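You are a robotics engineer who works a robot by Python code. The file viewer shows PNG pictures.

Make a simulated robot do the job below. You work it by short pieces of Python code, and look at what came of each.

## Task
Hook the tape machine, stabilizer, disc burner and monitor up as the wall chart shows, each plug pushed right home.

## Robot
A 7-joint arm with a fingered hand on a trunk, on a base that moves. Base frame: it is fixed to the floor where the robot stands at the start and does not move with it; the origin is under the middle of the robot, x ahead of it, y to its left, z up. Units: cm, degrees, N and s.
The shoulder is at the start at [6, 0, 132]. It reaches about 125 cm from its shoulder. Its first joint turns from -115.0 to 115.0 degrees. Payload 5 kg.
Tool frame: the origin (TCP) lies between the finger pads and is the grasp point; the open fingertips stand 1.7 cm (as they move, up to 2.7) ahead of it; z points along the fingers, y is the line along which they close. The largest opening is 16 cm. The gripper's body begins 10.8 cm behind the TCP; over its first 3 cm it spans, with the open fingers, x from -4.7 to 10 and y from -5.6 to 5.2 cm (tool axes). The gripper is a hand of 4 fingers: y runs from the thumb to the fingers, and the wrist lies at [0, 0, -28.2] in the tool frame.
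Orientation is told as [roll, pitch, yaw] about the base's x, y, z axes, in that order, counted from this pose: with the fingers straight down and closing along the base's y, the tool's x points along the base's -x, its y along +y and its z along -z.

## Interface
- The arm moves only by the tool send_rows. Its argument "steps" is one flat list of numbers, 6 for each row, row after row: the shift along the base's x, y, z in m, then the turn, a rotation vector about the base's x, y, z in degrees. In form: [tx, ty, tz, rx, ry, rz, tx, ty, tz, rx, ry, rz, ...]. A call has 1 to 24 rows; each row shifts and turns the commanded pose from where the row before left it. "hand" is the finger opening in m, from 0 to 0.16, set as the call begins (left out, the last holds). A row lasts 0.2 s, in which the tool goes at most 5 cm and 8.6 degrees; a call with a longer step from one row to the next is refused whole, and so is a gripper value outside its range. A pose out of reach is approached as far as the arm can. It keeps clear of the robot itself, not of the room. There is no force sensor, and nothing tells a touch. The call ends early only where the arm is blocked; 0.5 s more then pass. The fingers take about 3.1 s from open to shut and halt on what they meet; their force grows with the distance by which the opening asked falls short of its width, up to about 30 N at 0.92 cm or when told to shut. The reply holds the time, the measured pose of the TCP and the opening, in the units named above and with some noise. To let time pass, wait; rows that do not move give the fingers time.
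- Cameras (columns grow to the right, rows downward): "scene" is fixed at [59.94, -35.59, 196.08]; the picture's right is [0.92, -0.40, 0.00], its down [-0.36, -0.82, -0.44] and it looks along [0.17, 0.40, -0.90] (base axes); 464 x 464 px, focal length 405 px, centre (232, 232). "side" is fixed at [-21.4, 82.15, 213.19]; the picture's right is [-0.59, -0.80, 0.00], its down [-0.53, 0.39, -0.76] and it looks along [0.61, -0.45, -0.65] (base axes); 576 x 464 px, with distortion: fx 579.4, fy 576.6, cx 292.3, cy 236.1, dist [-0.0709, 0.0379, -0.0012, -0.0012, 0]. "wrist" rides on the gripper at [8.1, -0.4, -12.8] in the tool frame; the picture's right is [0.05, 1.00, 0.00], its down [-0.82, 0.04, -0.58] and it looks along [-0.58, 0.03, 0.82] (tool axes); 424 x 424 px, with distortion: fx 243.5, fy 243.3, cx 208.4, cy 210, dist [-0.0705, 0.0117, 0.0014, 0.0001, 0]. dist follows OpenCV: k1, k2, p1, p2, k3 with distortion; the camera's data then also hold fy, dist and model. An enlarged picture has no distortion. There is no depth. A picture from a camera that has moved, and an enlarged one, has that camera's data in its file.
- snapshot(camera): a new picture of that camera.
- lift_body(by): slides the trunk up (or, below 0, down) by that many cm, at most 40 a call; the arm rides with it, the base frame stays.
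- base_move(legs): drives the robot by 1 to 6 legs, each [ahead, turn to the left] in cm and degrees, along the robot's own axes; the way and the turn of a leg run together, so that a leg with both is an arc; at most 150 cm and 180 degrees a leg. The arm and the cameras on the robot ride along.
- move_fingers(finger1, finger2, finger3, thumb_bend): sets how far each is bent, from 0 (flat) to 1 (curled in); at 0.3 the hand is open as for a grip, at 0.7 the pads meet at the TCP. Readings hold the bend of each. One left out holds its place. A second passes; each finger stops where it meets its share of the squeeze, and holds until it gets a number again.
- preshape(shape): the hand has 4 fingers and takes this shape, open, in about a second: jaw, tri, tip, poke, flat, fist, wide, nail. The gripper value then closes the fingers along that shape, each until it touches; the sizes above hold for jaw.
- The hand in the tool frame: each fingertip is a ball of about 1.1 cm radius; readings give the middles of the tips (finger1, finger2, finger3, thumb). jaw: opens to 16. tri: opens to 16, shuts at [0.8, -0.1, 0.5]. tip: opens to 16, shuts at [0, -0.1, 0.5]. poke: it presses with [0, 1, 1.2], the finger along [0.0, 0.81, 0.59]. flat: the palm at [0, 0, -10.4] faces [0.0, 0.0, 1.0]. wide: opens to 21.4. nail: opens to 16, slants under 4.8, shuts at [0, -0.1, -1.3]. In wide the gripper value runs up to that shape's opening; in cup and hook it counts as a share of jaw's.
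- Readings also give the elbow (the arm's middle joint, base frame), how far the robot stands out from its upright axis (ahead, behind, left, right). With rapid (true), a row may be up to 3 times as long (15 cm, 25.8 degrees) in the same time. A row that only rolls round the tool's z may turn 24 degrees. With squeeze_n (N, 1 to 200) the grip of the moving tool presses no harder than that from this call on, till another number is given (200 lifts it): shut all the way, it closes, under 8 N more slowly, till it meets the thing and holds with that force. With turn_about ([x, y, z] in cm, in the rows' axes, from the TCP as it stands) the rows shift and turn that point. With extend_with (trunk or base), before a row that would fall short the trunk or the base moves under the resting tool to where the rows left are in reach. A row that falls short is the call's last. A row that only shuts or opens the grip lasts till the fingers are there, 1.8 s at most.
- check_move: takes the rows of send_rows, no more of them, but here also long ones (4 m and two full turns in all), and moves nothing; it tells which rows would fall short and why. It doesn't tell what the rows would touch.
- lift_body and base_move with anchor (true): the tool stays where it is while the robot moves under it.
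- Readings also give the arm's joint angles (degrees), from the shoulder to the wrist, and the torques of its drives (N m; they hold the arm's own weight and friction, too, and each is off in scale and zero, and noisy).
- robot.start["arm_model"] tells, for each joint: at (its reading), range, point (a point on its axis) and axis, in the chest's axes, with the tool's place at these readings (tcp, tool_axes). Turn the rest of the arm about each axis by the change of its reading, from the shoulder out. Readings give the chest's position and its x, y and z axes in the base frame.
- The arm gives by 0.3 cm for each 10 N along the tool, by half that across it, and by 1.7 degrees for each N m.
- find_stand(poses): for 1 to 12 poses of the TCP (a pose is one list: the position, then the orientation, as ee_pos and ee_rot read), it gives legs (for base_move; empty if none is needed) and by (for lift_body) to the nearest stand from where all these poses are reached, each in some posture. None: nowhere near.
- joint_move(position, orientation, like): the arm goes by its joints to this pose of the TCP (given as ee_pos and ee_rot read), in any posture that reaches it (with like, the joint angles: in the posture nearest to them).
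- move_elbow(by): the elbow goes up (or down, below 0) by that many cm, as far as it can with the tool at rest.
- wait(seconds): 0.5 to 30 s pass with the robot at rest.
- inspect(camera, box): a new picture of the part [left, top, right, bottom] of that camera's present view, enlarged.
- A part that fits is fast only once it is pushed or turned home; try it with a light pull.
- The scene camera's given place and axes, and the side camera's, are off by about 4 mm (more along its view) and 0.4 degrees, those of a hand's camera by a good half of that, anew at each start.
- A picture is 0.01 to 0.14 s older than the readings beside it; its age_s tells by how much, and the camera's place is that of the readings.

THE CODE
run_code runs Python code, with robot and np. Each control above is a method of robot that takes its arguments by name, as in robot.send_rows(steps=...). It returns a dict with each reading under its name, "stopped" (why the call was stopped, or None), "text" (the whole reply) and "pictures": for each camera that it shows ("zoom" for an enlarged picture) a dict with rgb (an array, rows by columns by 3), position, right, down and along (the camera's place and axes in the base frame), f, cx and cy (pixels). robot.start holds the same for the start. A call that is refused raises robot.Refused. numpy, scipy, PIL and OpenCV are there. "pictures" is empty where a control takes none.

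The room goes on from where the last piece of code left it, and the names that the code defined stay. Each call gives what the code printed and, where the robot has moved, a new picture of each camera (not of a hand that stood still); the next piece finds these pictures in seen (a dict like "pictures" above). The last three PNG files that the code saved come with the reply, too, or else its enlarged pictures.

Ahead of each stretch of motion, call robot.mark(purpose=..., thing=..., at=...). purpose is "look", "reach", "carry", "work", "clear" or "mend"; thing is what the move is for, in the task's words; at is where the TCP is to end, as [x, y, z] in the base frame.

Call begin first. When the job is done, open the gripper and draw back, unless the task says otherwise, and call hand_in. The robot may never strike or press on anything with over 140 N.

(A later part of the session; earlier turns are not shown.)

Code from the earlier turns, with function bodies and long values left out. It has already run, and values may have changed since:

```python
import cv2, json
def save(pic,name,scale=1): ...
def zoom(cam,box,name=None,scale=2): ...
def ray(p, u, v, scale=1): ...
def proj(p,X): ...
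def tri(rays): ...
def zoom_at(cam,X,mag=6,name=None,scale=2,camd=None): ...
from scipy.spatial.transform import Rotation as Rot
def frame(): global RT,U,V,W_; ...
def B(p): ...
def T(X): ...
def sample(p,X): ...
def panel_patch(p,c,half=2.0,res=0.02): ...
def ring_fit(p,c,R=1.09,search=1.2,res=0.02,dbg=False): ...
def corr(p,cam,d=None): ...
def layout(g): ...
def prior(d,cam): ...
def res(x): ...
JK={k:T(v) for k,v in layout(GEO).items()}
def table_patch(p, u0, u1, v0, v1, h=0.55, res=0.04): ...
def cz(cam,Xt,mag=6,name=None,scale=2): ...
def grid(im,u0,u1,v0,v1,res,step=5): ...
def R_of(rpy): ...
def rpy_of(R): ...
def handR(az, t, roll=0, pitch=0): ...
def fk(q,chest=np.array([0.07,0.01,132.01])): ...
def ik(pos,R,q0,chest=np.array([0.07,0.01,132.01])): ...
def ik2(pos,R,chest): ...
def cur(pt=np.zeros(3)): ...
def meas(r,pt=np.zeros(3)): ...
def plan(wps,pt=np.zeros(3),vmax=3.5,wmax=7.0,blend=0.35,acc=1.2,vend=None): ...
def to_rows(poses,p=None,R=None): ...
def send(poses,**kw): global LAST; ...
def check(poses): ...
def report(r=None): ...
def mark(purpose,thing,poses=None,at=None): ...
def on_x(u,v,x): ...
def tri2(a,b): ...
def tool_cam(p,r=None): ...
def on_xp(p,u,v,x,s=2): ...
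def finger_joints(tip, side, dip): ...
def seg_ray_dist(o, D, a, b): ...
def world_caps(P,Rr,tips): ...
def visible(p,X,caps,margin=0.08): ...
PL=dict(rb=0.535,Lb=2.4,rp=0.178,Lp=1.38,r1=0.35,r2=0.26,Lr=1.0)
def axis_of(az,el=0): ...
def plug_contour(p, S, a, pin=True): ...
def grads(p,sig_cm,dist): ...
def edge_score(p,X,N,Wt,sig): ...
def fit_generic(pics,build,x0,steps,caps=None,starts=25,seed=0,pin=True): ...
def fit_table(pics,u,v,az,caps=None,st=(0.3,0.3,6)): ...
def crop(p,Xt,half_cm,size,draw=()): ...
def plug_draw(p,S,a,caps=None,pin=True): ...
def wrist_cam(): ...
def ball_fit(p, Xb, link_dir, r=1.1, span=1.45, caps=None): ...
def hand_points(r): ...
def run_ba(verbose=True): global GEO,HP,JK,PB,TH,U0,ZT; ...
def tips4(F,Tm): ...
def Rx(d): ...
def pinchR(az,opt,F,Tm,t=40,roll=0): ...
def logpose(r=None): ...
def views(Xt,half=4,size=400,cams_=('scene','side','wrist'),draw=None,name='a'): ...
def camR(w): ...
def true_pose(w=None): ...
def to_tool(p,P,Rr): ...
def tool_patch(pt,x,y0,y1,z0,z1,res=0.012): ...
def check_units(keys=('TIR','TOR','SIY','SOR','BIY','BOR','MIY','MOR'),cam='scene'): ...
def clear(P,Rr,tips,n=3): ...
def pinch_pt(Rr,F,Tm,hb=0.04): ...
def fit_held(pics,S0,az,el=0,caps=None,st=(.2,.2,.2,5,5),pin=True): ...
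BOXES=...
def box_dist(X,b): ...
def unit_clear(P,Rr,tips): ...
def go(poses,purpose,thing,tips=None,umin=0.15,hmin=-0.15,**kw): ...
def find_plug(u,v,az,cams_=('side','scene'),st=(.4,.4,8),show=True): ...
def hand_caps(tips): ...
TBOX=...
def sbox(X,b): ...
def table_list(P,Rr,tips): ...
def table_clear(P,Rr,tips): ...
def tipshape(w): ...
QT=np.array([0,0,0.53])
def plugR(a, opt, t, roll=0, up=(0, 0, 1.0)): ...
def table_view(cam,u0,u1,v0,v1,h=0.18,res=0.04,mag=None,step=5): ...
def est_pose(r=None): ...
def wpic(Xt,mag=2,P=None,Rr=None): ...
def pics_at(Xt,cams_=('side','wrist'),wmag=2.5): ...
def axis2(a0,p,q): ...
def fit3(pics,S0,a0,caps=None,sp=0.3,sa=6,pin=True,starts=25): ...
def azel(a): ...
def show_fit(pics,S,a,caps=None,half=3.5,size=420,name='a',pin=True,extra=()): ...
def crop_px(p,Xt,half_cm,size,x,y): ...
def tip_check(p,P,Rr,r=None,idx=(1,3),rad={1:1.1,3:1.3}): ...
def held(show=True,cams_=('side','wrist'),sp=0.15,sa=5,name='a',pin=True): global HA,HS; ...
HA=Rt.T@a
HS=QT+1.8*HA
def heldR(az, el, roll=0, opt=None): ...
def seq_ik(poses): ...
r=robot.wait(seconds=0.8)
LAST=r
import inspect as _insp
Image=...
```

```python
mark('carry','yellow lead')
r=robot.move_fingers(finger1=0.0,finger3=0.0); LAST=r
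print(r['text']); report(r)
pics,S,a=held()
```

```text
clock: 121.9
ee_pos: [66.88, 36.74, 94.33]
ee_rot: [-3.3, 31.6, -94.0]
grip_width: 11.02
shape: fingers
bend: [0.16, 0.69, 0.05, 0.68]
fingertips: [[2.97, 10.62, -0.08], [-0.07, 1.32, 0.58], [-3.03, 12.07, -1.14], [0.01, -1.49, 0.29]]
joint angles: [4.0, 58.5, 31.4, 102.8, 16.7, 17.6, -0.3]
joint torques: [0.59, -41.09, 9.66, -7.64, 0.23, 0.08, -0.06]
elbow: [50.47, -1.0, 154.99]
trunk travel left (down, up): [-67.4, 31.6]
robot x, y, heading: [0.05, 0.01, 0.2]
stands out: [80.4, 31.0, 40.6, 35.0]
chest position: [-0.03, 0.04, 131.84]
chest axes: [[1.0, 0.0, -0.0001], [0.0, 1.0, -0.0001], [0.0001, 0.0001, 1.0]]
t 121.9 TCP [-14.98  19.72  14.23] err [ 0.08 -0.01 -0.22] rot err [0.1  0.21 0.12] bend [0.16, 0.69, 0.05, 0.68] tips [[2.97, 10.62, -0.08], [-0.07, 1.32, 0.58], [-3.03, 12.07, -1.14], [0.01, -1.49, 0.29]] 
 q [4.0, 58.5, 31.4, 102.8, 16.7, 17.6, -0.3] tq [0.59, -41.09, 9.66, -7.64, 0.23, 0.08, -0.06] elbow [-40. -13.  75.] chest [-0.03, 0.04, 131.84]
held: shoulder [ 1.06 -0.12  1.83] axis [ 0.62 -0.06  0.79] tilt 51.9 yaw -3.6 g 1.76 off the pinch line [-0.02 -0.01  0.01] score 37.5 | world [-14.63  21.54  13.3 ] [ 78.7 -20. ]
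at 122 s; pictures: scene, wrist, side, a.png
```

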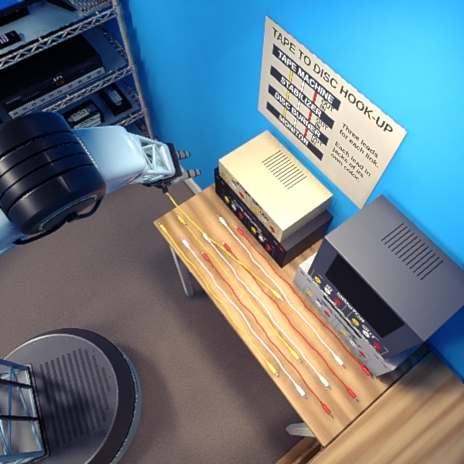

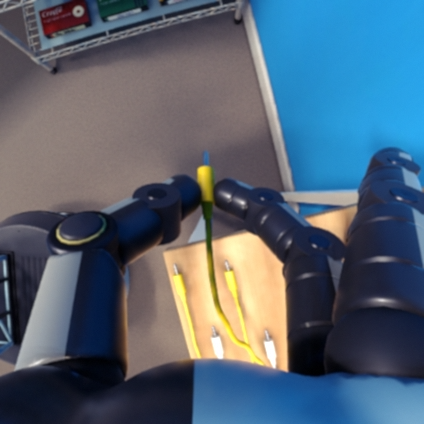

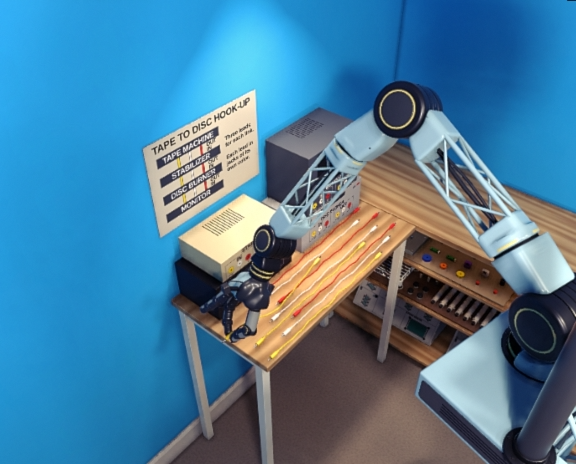

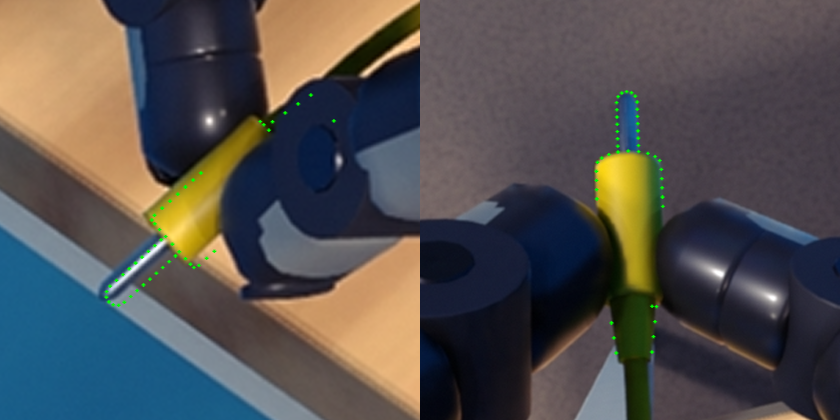

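```python
r=robot.snapshot(camera='wrist'); print(r['text']); print(r.keys())
print(robot.start['text'][:3000])
```

```text
taken
dict_keys(['stopped', 'text', 'taken', 'pictures'])
clock: 0.0
ee_pos: [63.99, 16.04, 119.82]
ee_rot: [0.2, 0.0, 0.0]
grip_width: 15.97
shape: jaw
bend: [0.3, 0.3, 0.3, 0.3]
fingertips: [[3.01, 8.95, 0.67], [-0.01, 8.99, 0.65], [-2.97, 9.02, 0.71], [0.01, -9.14, 0.4]]
joint angles: [0.2, 24.0, 19.2, 110.1, -10.4, 47.5, -65.5]
joint torques: [0.74, -30.78, 2.67, -13.35, 0.01, 0.0, 0.01]
elbow: [29.77, 1.33, 175.85]
trunk travel left (down, up): [-67.5, 31.5]
robot x, y, heading: [0.05, 0.01, 0.2]
stands out: [70.6, 31.0, 35.0, 35.0]
chest position: [0.07, 0.01, 132.01]
chest axes: [[1.0, 0.0, -0.0001], [0.0, 1.0, -0.0001], [0.0001, 0.0001, 1.0]]
at 122 s; pictures: none, as the robot has not moved
```

```python
wps=[((-10,-6,43),heldR(40,-5)),((-9,-26,62),heldR(10,0)),((-28,-24,58),heldR(0,0))]
poses=plan(wps,pt=QT,vmax=4.0,wmax=7,acc=1.0)
print(len(poses)); print(check(poses))
for q in seq_ik(poses)[::3]: print(q)
im=table_view('side',-26,2,-66,16,res=0.08); Image.fromarray(im).save('a.png') if not isinstance(im,Image.Image) else im.save('a.png')
im=table_view('scene',-26,2,-66,16,res=0.08); Image.fromarray(im).save('b.png') if not isinstance(im,Image.Image) else im.save('b.png')
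```

```text
24
every row is in reach
fingertips at the last pose, as now bent (base frame): [[68.1, -19.2, 139.8], [65.0, -10.1, 137.9], [63.8, -21.2, 135.7], [64.3, -7.4, 138.3]]
(array([  5.,  58.,  32., 104.,  17.,  17.,  -0.]), np.float64(0.0))
(array([ 15.,  53.,  37., 109.,  21.,  15.,  -0.]), np.float64(0.0))
(array([ 27.,  46.,  44., 112.,  26.,  15.,   1.]), np.float64(0.0))
(array([ 39.,  40.,  50., 113.,  32.,  17.,   4.]), np.float64(0.0))
(array([ 48.,  33.,  53., 112.,  38.,  19.,   8.]), np.float64(0.0))
(array([ 52.,  25.,  51., 109.,  42.,  21.,  15.]), np.float64(0.0))
(array([ 64.,  14.,  54., 115.,  54.,  20.,  15.]), np.float64(0.0))
(array([ 75.,  -2.,  54., 130.,  81.,  29.,  -7.]), np.float64(0.0))
at 122 s; pictures: scene, wrist, side, a.png, b.png
```

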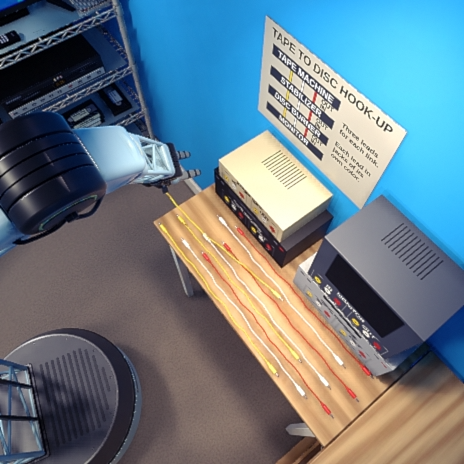

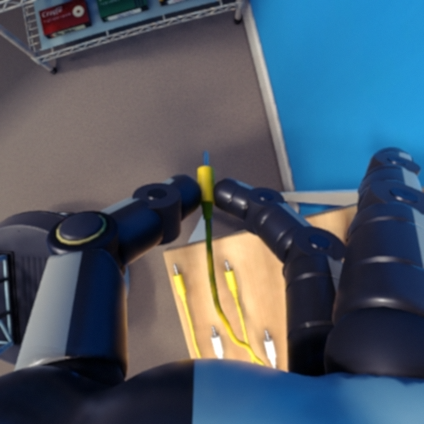

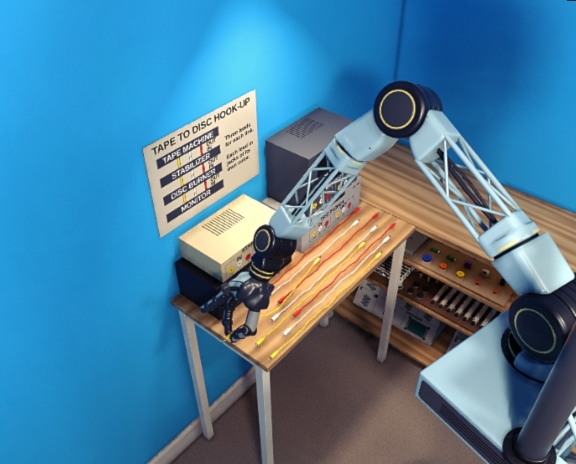

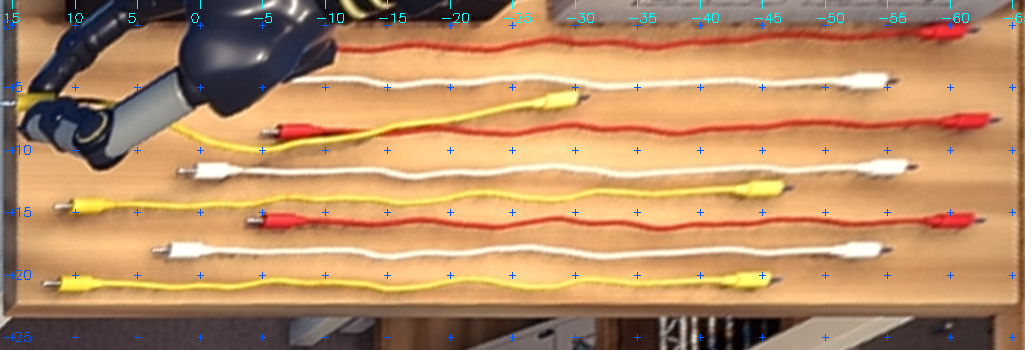

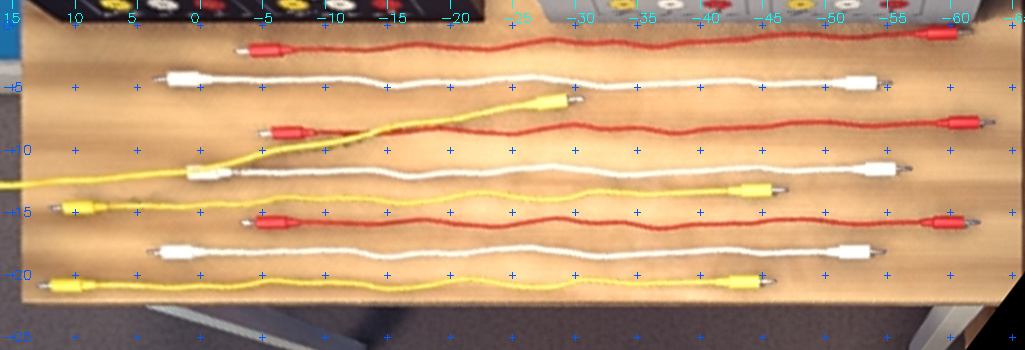

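```python
wps=[((-8,-6,43),heldR(40,-5)),((-5,-24,59),heldR(10,0)),((-20,-24,56),heldR(0,0))]
poses=plan(wps,pt=QT,vmax=3.8,wmax=7,acc=0.8)
r=go(poses,'carry','yellow lead'); report(r)
```

```text
rows 25 least clearance (2.73, 'd2-stab') (12.7, 'd2')
t 128.1 TCP [-20.47 -24.11  56.06] err [-0.05 -0.11 -0.27] rot err [ 0.19 -0.12  0.12] bend [0.13, 0.69, 0.04, 0.68] tips [[2.98, 10.99, -0.28], [-0.07, 1.32, 0.58], [-2.99, 12.17, -1.23], [0.01, -1.49, 0.29]] 
 q [70.7, 10.3, 59.7, 126.4, 84.7, 13.9, -11.8] tq [0.75, -13.82, 3.2, -15.61, 0.3, 0.42, -0.11] elbow [-78. -12. 101.] chest [0.04, 0.01, 131.98]
at 128 s; pictures: scene, wrist, side
```

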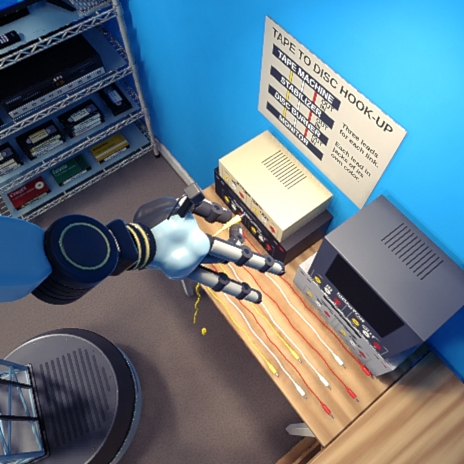

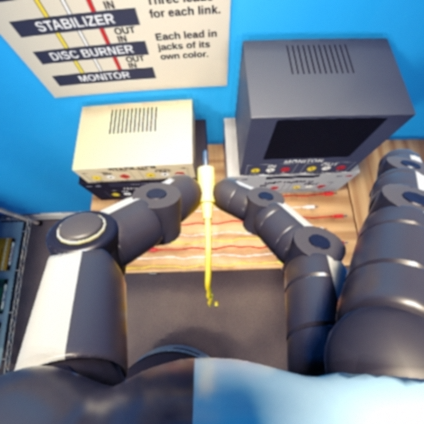

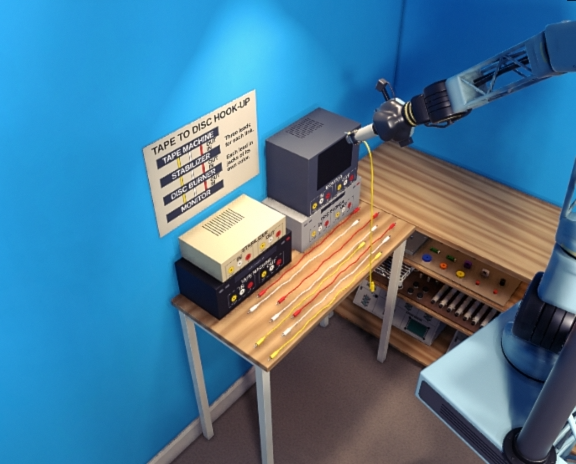

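```python
cs=corr(robot.snapshot(camera='side')['pictures']['side'],'side'); cc=corr(robot.snapshot(camera='scene')['pictures']['scene'],'scene')
X,e=tri([ray(cs,373,287),ray(cc,204,331)]); print(T(X),e)
pics,S,a=held()
ps=views(T(X),half=6,cams_=('scene','side'),name='b')
```

```text
[-30.02 -25.19   6.17] [0.12, 0.12]
held: shoulder [ 1.04 -0.14  1.98] axis [ 0.64 -0.07  0.77] tilt 50.4 yaw -3.8 g 1.85 off the pinch line [-0.14 -0.01  0.11] score 33.8 | world [-18.23 -24.08  55.7 ] [0.1 1.6]
at 139 s; pictures: a.png, b.png
```

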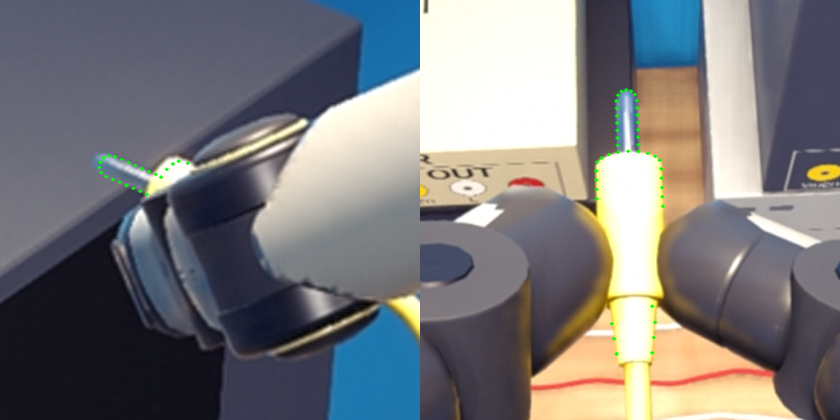

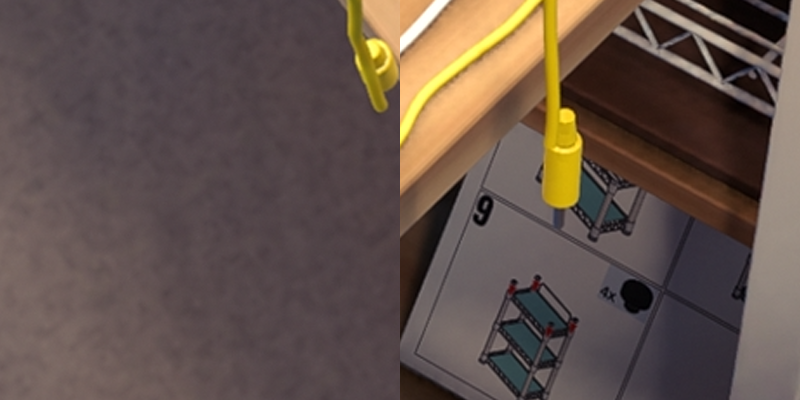

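```python
import time
ims=[];ims2=[]
for i in range(6):
    p=robot.snapshot(camera='scene')['pictures']['scene']; ims.append(cv2.resize(np.asarray(p['rgb'])[260:360,170:270].astype(np.uint8),None,fx=2,fy=2,interpolation=cv2.INTER_CUBIC))
    p=robot.snapshot(camera='side')['pictures']['side']; ims2.append(cv2.resize(np.asarray(p['rgb'])[220:320,330:430].astype(np.uint8),None,fx=2,fy=2,interpolation=cv2.INTER_CUBIC))
Image.fromarray(np.vstack([np.hstack(ims),np.hstack(ims2)])).save('a.png')
```

```text
at 148 s; pictures: a.png
```

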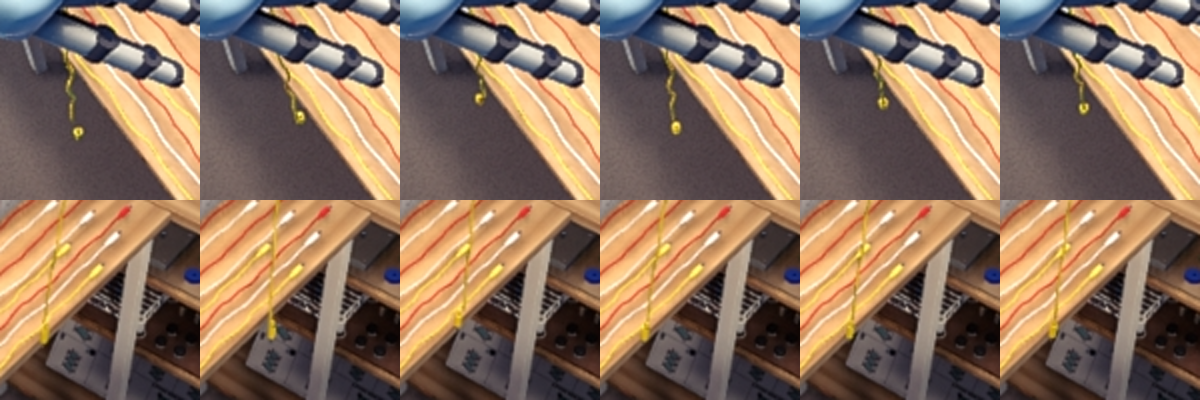

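```python
HS=np.array([1.06,-0.12,1.85]); HA=np.array([0.63,-0.06,0.775]); HA/=np.linalg.norm(HA)
J=JK['BIY']; R0=heldR(0,0)
wps=[((-19,-23,22),R0),((-8,-33.5,7),R0),(J+[-2.8,0,0],R0)]
poses=plan(wps,pt=HS,vmax=3.8,wmax=7,acc=0.8)
print(check(poses))
r=go(poses,'carry','yellow lead to the disc burner IN'); report(r)
pics,S,a=held()
```

```text
every row is in reach
fingertips at the last pose, as now bent (base frame): [[93.3, -24.2, 87.0], [90.4, -14.7, 84.9], [89.1, -25.9, 82.9], [89.6, -12.0, 85.3]]
rows 20 least clearance (2.79, 'd0-burner') (1.81, 'd2')
t 153.0 TCP [ -4.87 -34.54   5.25] err [ 0.03 -0.02 -0.1 ] rot err [-75.49  -4.16 158.13] bend [0.13, 0.69, 0.04, 0.68] tips [[2.98, 10.99, -0.28], [-0.07, 1.32, 0.58], [-2.99, 12.17, -1.23], [0.01, -1.49, 0.29]] 
 q [29.4, 70.2, 16.2, 95.1, 143.2, 29.6, -88.5] tq [0.24, -45.02, 6.12, -7.07, -0.1, 2.01, -0.16] elbow [-47. -34.  65.] chest [0.07, -0.11, 131.84]
held: shoulder [ 1.   -0.14  2.11] axis [ 0.65 -0.06  0.76] tilt 49.4 yaw -3.6 g 1.92 off the pinch line [-0.25 -0.01  0.21] score 31.5 | world [ -4.29 -32.7    4.03] [ 77.3 -19. ]
at 155 s; pictures: scene, wrist, side, a.png
```

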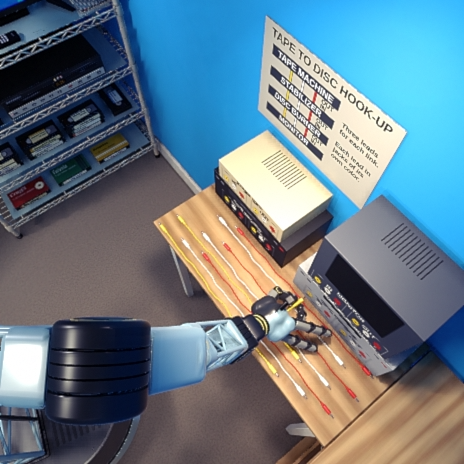

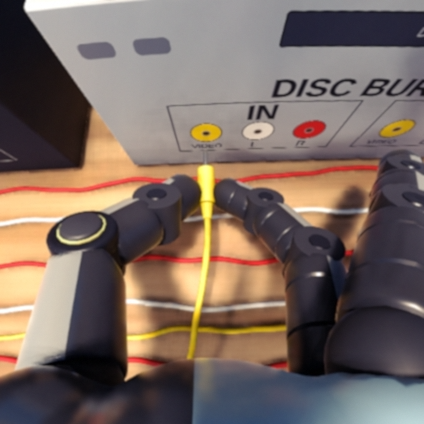

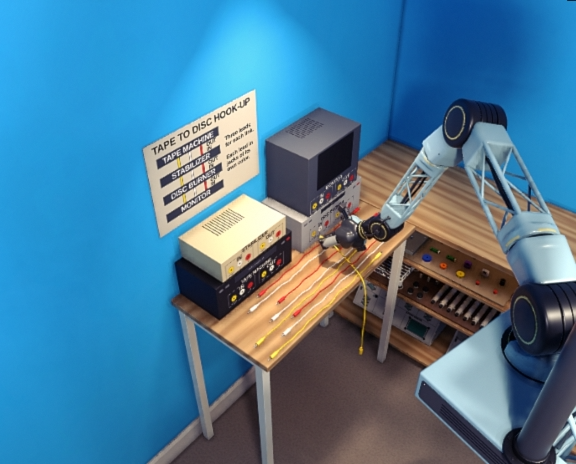

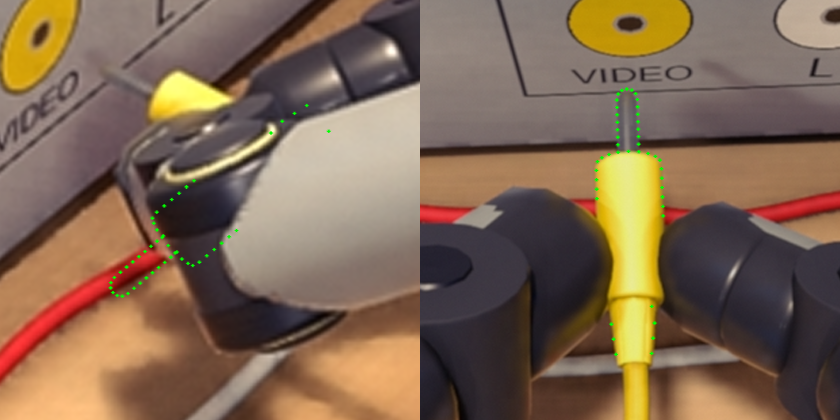

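```python
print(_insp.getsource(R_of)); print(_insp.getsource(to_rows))
R0=np.diag([-1.,1,-1])
report()
# which globals my helpers rely on
import types
used=set()
def names(co):
    s=set(co.co_names)
    for c in co.co_consts:
        if isinstance(c,types.CodeType): s|=names(c)
    return s
for k,f in list(globals().items()):
    if isinstance(f,types.FunctionType) and f.__globals__ is globals(): used|=names(f.__code__)
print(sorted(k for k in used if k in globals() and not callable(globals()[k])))
HS=np.array([1.06,-0.12,1.85]); HA=np.array([0.63,-0.06,0.775]); HA/=np.linalg.norm(HA)
pics,S,a=held()
for q in pics:
    print(ring_fit(q,JK['BIY']))
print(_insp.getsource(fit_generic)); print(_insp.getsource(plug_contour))
```

```text
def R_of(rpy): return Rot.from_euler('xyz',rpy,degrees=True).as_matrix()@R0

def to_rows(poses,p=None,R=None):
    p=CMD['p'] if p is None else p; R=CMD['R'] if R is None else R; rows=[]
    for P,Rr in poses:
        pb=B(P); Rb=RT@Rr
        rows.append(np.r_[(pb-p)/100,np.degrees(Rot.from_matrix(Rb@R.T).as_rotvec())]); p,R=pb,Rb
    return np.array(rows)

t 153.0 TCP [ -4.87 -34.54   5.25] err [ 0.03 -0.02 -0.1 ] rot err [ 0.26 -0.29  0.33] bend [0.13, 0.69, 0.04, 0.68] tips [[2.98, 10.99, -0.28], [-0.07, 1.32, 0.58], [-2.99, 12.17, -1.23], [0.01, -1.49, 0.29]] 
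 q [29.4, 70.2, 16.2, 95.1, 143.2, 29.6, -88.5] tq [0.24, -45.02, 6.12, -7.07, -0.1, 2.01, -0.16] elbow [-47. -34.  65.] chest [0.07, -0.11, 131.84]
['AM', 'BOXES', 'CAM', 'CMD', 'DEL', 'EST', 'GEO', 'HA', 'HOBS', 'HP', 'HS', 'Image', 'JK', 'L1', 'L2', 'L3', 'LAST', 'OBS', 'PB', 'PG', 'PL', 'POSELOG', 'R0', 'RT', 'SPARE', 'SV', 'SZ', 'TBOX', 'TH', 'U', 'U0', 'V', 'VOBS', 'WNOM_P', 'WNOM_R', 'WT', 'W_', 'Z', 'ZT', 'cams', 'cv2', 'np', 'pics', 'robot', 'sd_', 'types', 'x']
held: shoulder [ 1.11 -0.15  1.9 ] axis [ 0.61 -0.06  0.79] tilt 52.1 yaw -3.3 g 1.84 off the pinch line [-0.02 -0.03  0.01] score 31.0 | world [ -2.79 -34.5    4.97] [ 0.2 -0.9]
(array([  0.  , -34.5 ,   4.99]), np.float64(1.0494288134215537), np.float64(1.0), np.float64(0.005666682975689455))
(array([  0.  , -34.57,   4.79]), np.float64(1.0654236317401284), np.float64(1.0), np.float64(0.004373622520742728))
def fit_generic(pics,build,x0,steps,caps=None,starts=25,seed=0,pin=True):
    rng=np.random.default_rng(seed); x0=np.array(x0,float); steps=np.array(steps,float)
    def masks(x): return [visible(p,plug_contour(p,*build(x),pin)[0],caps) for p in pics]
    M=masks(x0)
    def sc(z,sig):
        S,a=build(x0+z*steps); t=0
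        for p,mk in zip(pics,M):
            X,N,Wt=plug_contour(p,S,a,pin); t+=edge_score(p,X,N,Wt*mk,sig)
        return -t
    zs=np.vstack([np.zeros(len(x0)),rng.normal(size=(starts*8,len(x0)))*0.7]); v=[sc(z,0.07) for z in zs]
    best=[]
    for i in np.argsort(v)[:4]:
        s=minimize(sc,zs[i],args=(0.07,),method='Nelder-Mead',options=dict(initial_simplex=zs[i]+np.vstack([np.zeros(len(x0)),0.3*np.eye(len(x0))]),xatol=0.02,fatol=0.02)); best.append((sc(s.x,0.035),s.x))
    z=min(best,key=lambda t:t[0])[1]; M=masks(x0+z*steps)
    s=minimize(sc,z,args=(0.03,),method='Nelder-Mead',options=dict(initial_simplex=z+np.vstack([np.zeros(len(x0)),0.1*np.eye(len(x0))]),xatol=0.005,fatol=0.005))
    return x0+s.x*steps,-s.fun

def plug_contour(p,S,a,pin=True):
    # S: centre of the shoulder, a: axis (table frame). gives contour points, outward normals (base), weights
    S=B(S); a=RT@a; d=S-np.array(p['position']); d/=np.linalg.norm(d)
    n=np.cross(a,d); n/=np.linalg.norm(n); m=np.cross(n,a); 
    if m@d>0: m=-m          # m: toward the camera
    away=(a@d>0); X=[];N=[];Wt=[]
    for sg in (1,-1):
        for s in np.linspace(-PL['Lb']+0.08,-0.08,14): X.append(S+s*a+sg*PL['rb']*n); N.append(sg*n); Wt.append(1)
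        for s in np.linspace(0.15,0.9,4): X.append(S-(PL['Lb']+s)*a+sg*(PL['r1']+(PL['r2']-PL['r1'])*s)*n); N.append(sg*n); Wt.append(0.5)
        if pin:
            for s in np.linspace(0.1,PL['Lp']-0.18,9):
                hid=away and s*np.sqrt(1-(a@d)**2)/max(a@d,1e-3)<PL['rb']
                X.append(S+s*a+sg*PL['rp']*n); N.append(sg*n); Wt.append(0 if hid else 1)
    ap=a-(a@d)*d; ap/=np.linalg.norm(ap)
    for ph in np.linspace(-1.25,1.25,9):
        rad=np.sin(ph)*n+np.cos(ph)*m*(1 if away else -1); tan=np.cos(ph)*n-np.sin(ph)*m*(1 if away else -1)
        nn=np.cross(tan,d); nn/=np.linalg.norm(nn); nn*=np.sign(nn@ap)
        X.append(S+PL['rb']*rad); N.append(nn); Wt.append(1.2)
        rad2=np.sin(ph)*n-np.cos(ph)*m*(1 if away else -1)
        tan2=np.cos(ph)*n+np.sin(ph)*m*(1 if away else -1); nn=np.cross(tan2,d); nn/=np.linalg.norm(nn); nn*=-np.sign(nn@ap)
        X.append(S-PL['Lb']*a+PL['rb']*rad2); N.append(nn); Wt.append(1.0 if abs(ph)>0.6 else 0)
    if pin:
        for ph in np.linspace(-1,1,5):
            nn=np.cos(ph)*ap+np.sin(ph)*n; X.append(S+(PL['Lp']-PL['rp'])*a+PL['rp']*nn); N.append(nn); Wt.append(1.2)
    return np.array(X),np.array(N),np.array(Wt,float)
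at 155 s; pictures: a.png
```

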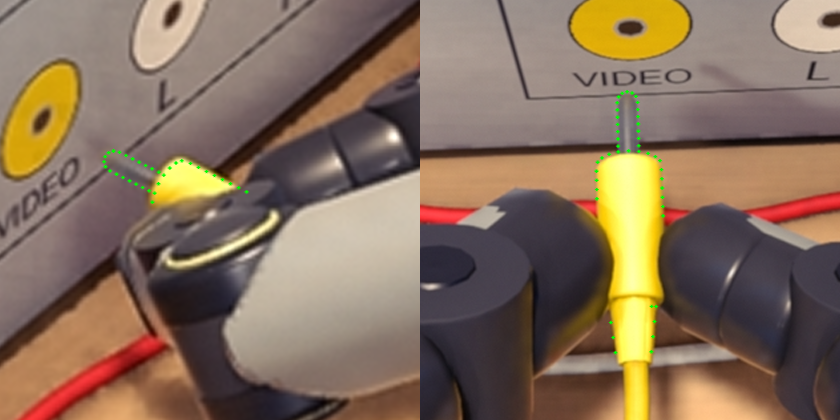

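```python
mark('carry','yellow lead to the disc burner IN')
r=robot.move_fingers(finger1=0.0); LAST=r; report(r)
def shift_cam(p,Xseen,Xnom):
    # move the camera across its view so that the point seen at Xseen shows as Xnom
    o=np.array(p['position'],float); d=B(Xseen)-o; d/=np.linalg.norm(d); w=B(Xnom)-o
    q=dict(p); q['position']=o+(w-(w@d)*d); return q
def align(key,cams_=('side','wrist'),sp=0.15,sa=4,pin=True,name='a',wmag=3):
    global HS,HA
    Pt,Rt=est_pose(); caps=world_caps(Pt,Rt,LAST['fingertips']); S0=Pt+Rt@HS; Jc=JK[key]
    raw=pics_at((S0+Jc)/2,cams_,wmag); ps=[]
    for c,q in zip(cams_,raw):
        f=ring_fit(q,Jc,search=0.7)
        if f is None or f[2]<0.35 or abs(f[1]-1.06)>0.08: print(c,'ring not fitted',f); ps.append(q); continue
        print(c,'ring off',(f[0]-Jc).round(2),'r',round(f[1],2),'share',round(f[2],2)); ps.append(shift_cam(q,f[0],Jc))
    S,a,s=fit3(ps,S0,Rt@HA,caps,sp,sa,pin=pin)
    HA=Rt.T@a; HS=Rt.T@(S-Pt); tip=S+PL['Lp']*a
    print('shoulder - jack',(S-Jc).round(2),'tip - jack',(tip-Jc).round(2),'az,el',azel(a),'score',round(s,1),'| HS',HS,'HA',HA)
    Image.fromarray(np.hstack([crop(q,(S+Jc)/2-0.3*a,3.2,480,[(plug_draw(q,S,a,caps,pin),(0,255,0)),(B(Jc)[None],(255,0,255))]) for q in ps])).save(name+'.png')
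    return S,a,ps
S,a,ps=align('BIY'); print(PL)
```

```text
t 155.9 TCP [ -4.88 -34.53   5.26] err [ 0.03 -0.01 -0.09] rot err [ 0.2  -0.28  0.25] bend [0.01, 0.69, 0.0, 0.68] tips [[3.01, 12.47, -1.53], [-0.07, 1.32, 0.58], [-3.03, 12.57, -1.62], [0.01, -1.49, 0.29]] 
 q [29.3, 70.1, 16.1, 95.2, 143.3, 29.7, -88.5] tq [0.98, -45.25, 6.34, -7.59, -0.15, 1.93, -0.12] elbow [-47. -33.  65.] chest [0.08, -0.11, 131.84]
side ring off [ 0.   -0.   -0.01] r 1.05 share 1.0
wrist ring off [ 0.   -0.06 -0.21] r 1.07 share 1.0
shoulder - jack [-2.81  0.08  0.09] tip - jack [-1.44  0.08 -0.03] az,el [ 0.2 -5.3] score 33.7 | HS [ 1.18 -0.22  1.81] HA [ 0.55 -0.05  0.83]
{'rb': 0.545, 'Lb': 2.34, 'rp': 0.175, 'Lp': 1.38, 'r1': 0.4, 'r2': 0.27, 'Lr': 1.0}
at 156 s; pictures: scene, wrist, side, a.png
```

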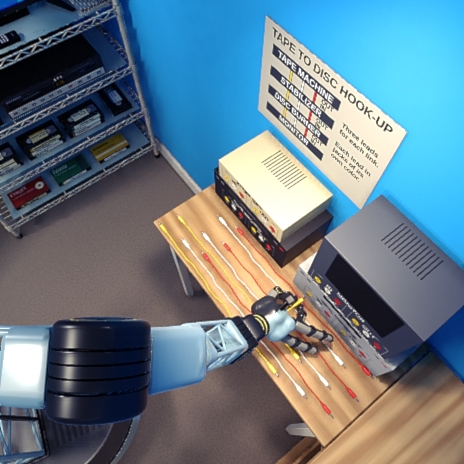

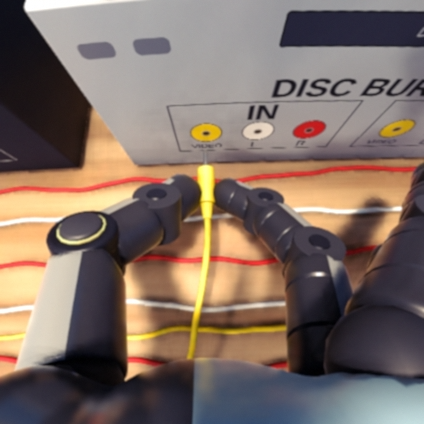

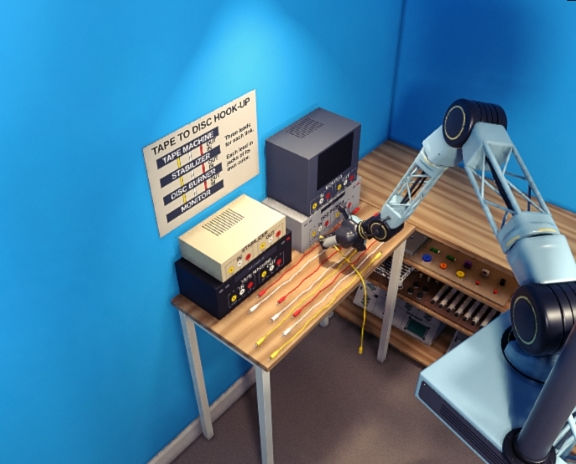

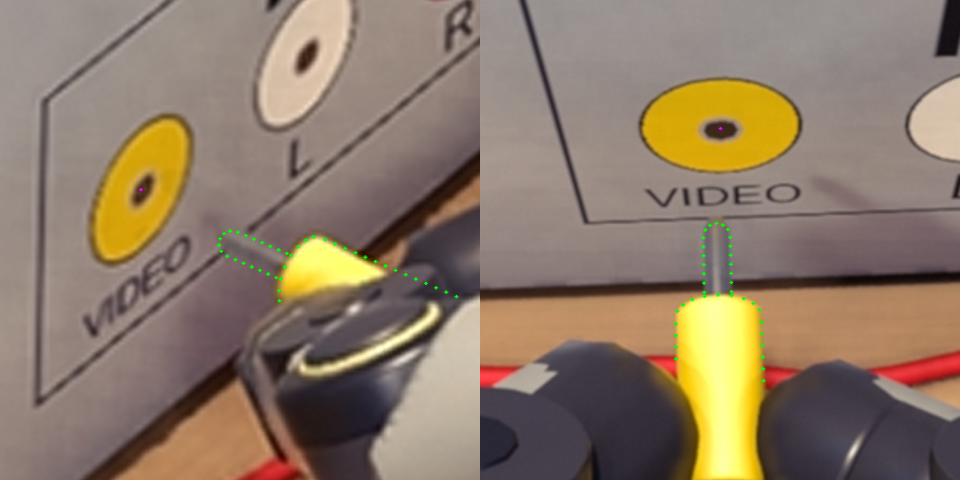

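```python
HS=np.array([1.08,-0.13,1.87]); HA=np.array([0.615,-0.055,0.787]); HA/=np.linalg.norm(HA)
def step(d,n=None,Rn=None,pt=np.zeros(3),v=0.45):
    P,Rr=cur(pt); d=np.array(d,float); n=n or max(1,int(np.ceil(np.linalg.norm(d)/v)))
    Rn=Rr if Rn is None else Rn; rv=Rot.from_matrix(Rn@Rr.T).as_rotvec(); out=[]
    for i in range(1,n+1):
        Ri=Rot.from_rotvec(rv*i/n).as_matrix()@Rr; out.append((P+d*i/n-Ri@pt,Ri))
    return out
r=go(step([1.25,-0.07,0.0]),'work','yellow plug into the disc burner IN'); report(r)
S,a,ps=align('BIY')
```

```text
rows 3 least clearance (2.04, 'd3-burner') (2.03, 'd2')
t 156.9 TCP [ -3.72 -34.56   5.29] err [-0.06  0.03 -0.06] rot err [ 0.15 -0.17  0.07] bend [0.0, 0.69, 0.0, 0.68] tips [[3.03, 12.68, -1.62], [-0.07, 1.32, 0.58], [-3.03, 12.57, -1.62], [0.01, -1.49, 0.29]] 
 q [28.8, 70.6, 16.4, 93.3, 142.9, 28.4, -87.6] tq [0.81, -46.17, 6.52, -7.6, -0.09, 1.96, -0.11] elbow [-46. -34.  64.] chest [0.07, -0.1, 131.84]
side ring off [ 0.    0.01 -0.01] r 1.04 share 0.93
wrist ring off [ 0.   -0.01 -0.32] r 1.07 share 0.93
shoulder - jack [-1.4  -0.01  0.11] tip - jack [-0.03  0.01  0.2 ] az,el [0.9 3.8] score 39.3 | HS [ 1.28 -0.19  1.92] HA [ 0.68 -0.08  0.73]
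at 157 s; pictures: scene, wrist, side, a.png
```

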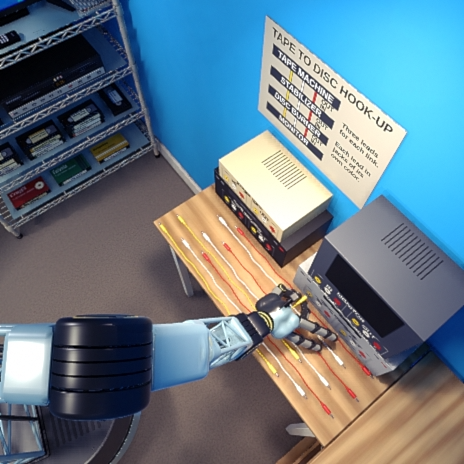

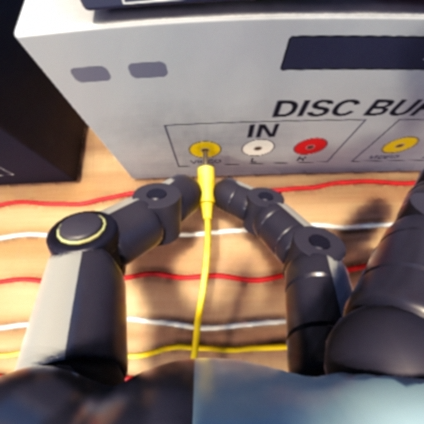

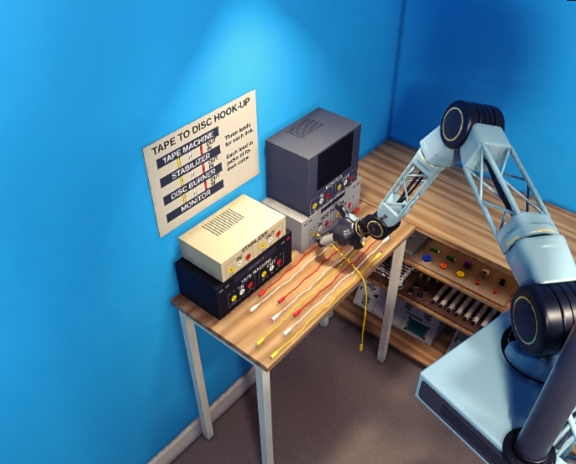

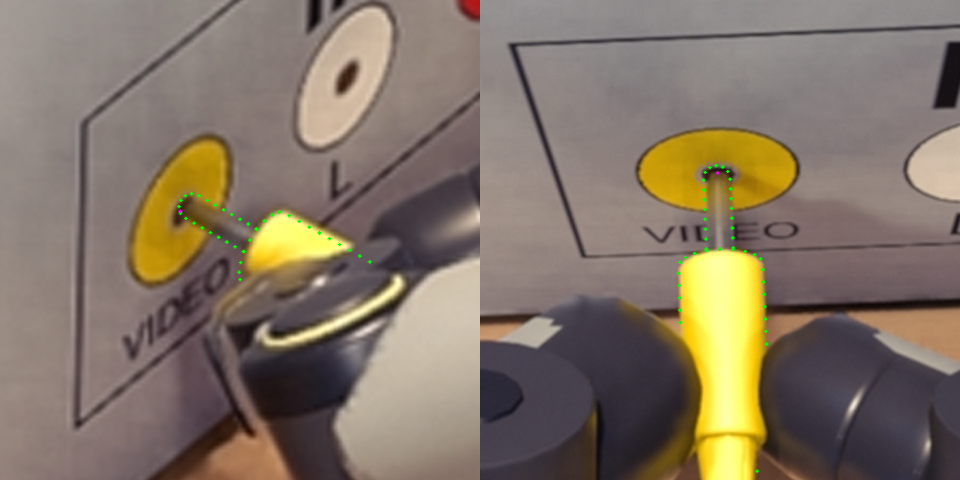

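```python
Jc=JK['BIY']
def close_up(Jc,cams_=('side','scene','wrist'),half=1.6,size=420,name='a',off=(-0.6,0,0),n=3):
    out=[]
    for c in cams_:
        X=Jc+np.array(off)
        qs=[cz(c,X,6) if c!='wrist' else wpic(X,5) for i in range(n)]
        q=dict(qs[0]); q['rgb']=np.mean([np.asarray(k['rgb'],float) for k in qs],0)
        out.append(crop(q,X,half,size))
    Image.fromarray(np.hstack(out)).save(name+'.png')
close_up(Jc)
```

```text
at 157 s; pictures: a.png
```

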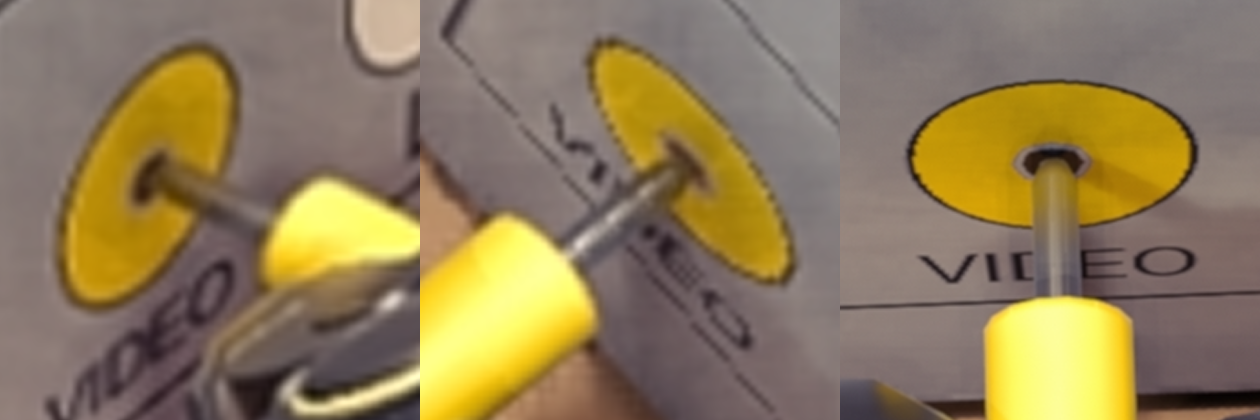

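```python
P,Rr=cur()
poses=[(P+np.array(d),Rr) for d in ([0.05,0,-0.1],[0.3,0,-0.1],[0.6,0,-0.1],[0.9,0,-0.1],[1.2,0,-0.1],[1.5,0,-0.1])]
r=go(poses,'work','yellow plug into the disc burner IN'); report(r)
est_pose(); close_up(Jc,half=2.2,off=(-1,0,0))
```

```text
rows 6 least clearance (0.54, 'd3-burner') (1.93, 'd2')
t 158.5 TCP [ -2.67 -34.62   4.96] err [-0.51 -0.03 -0.29] rot err [ 0.1  -0.07  0.19] bend [0.0, 0.69, 0.0, 0.68] tips [[3.03, 12.68, -1.62], [-0.07, 1.32, 0.58], [-3.03, 12.57, -1.62], [0.01, -1.49, 0.29]] 
 q [28.6, 71.7, 17.0, 91.3, 142.7, 27.0, -87.5] tq [-2.35, -47.89, 9.32, -12.97, 0.01, 3.42, -0.08] elbow [-46. -33.  64.] chest [-0.05, -0.06, 132.08]
at 159 s; pictures: scene, wrist, side, a.png
```

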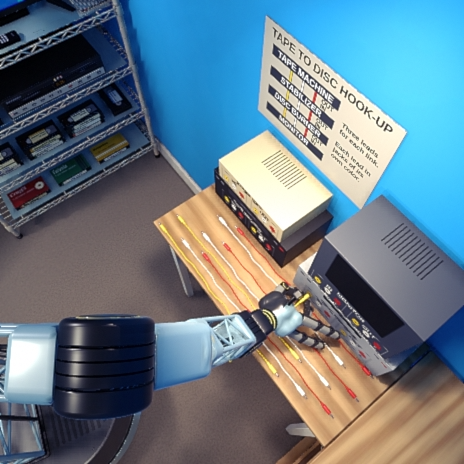

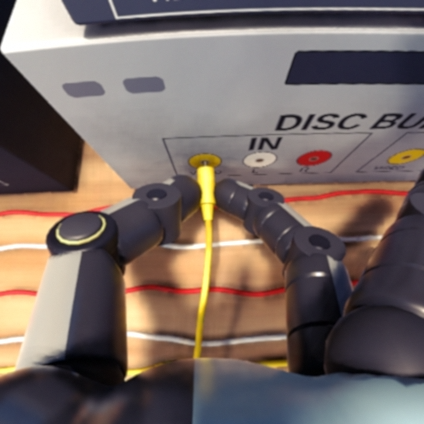

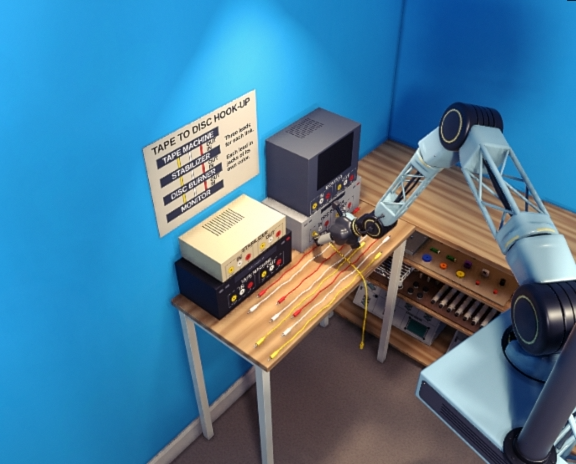

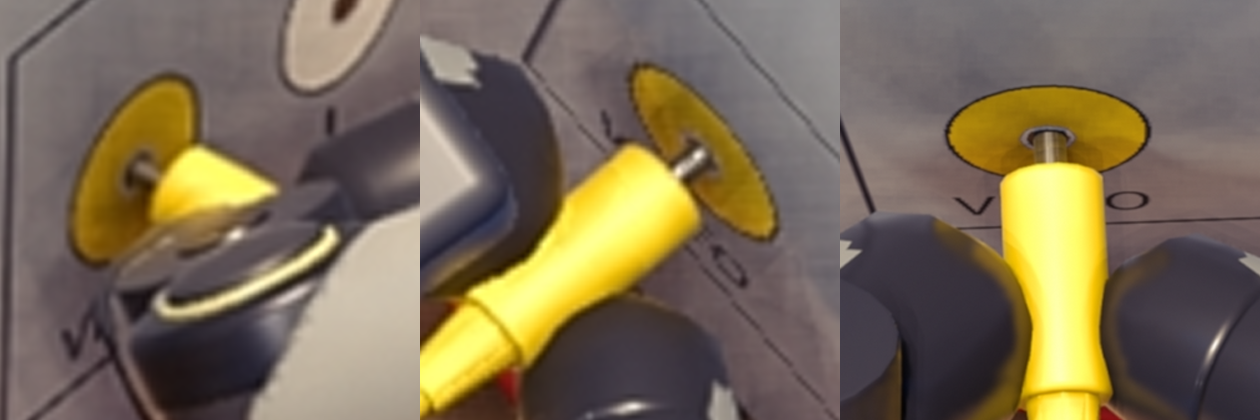

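```python
def seat(key,cams_=('side','scene','wrist'),gap0=0.3,az0=0,el0=0,hand=True,name='a',half=2.6,st=(0.3,5,5)):
    # a plug whose pin is in the hole: gap of its shoulder and its heading
    Jc=JK[key]; Pt,Rt=est_pose(); caps=world_caps(Pt,Rt,LAST['fingertips']); raw=pics_at(Jc+np.array([-1.2,0,0]),cams_,3); ps=[]
    for c,q in zip(cams_,raw):
        f=ring_fit(q,Jc,search=0.7)
        if f is None or f[2]<0.3 or abs(f[1]-1.06)>0.08: print(c,'ring not fitted',f); ps.append(q); continue
        print(c,'ring off',(f[0]-Jc).round(2),'r',round(f[1],2),'share',round(f[2],2)); ps.append(shift_cam(q,f[0],Jc))
    build=lambda x:(Jc-x[0]*axis_of(x[1],x[2]),axis_of(x[1],x[2]))
    x,s=fit_generic(ps,build,[gap0,az0,el0],st,caps,pin=False); S,a=build(x)
    print(key,'gap %.2f az %.1f el %.1f score %.1f'%(*x,s), '| in hand',Rt.T@(S-Pt),Rt.T@a)
    Image.fromarray(np.hstack([crop(q,Jc+np.array([-1.2,0,0]),half,420,[(plug_draw(q,S,a,caps,False),(0,255,0)),(B(Jc)[None],(255,0,255))]) for q in ps])).save(name+'.png')
    return x
x_=seat('BIY',gap0=0.55)
```

```text
side ring off [ 0.   -0.01 -0.  ] r 1.04 share 0.81
scene ring off [ 0. -0. -0.] r 1.05 share 0.89
wrist ring off [ 0.    0.02 -0.31] r 1.07 share 0.84
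BIY gap 0.60 az 1.7 el -1.7 score 37.9 | in hand [ 1.29 -0.17  1.57] [ 0.6  -0.08  0.79]
at 159 s; pictures: a.png
```

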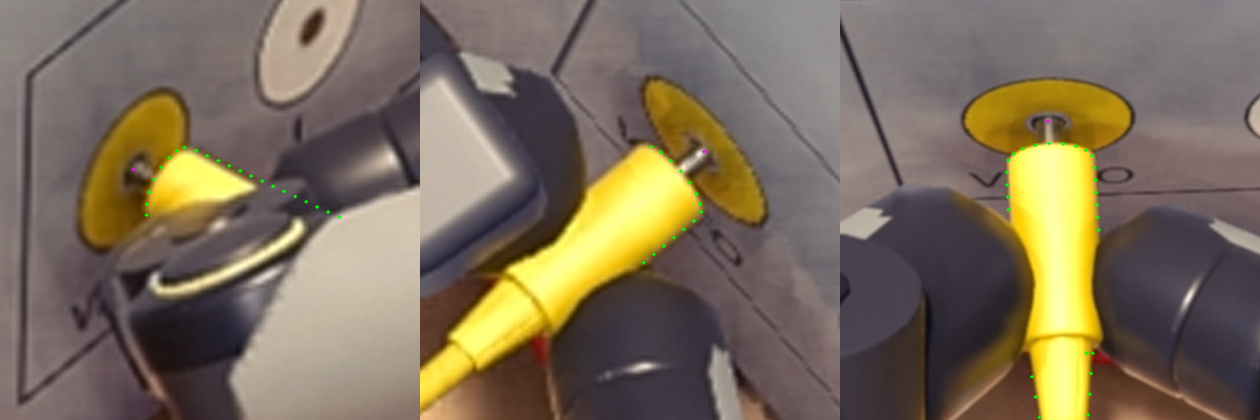

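```python
r=go(step([0.6,0.0,0.12],n=3),'work','yellow plug into the disc burner IN',umin=-0.3); report(r)
x_=seat('BIY',gap0=0.2)
```

```text
rows 3 least clearance (-0.06, 'd3-burner') (1.97, 'd2')
t 159.5 TCP [ -2.06 -34.61   5.16] err [-0.5  -0.02 -0.21] rot err [0.18 0.02 0.27] bend [0.0, 0.69, 0.0, 0.68] tips [[3.03, 12.68, -1.62], [-0.07, 1.32, 0.58], [-3.03, 12.57, -1.62], [0.01, -1.49, 0.29]] 
 q [28.2, 71.8, 17.1, 90.5, 142.6, 26.4, -87.1] tq [-3.12, -49.61, 10.96, -14.42, -0.13, 4.03, -0.15] elbow [-46. -33.  63.] chest [-0.07, -0.08, 132.08]
side ring not fitted None
scene ring not fitted None
wrist ring off [ 0.   -0.05 -0.21] r 1.05 share 0.79
BIY gap 0.07 az 0.4 el -5.8 score 34.6 | in hand [ 1.12 -0.2   1.64] [ 0.55 -0.06  0.83]
at 159 s; pictures: scene, wrist, side, a.png
```

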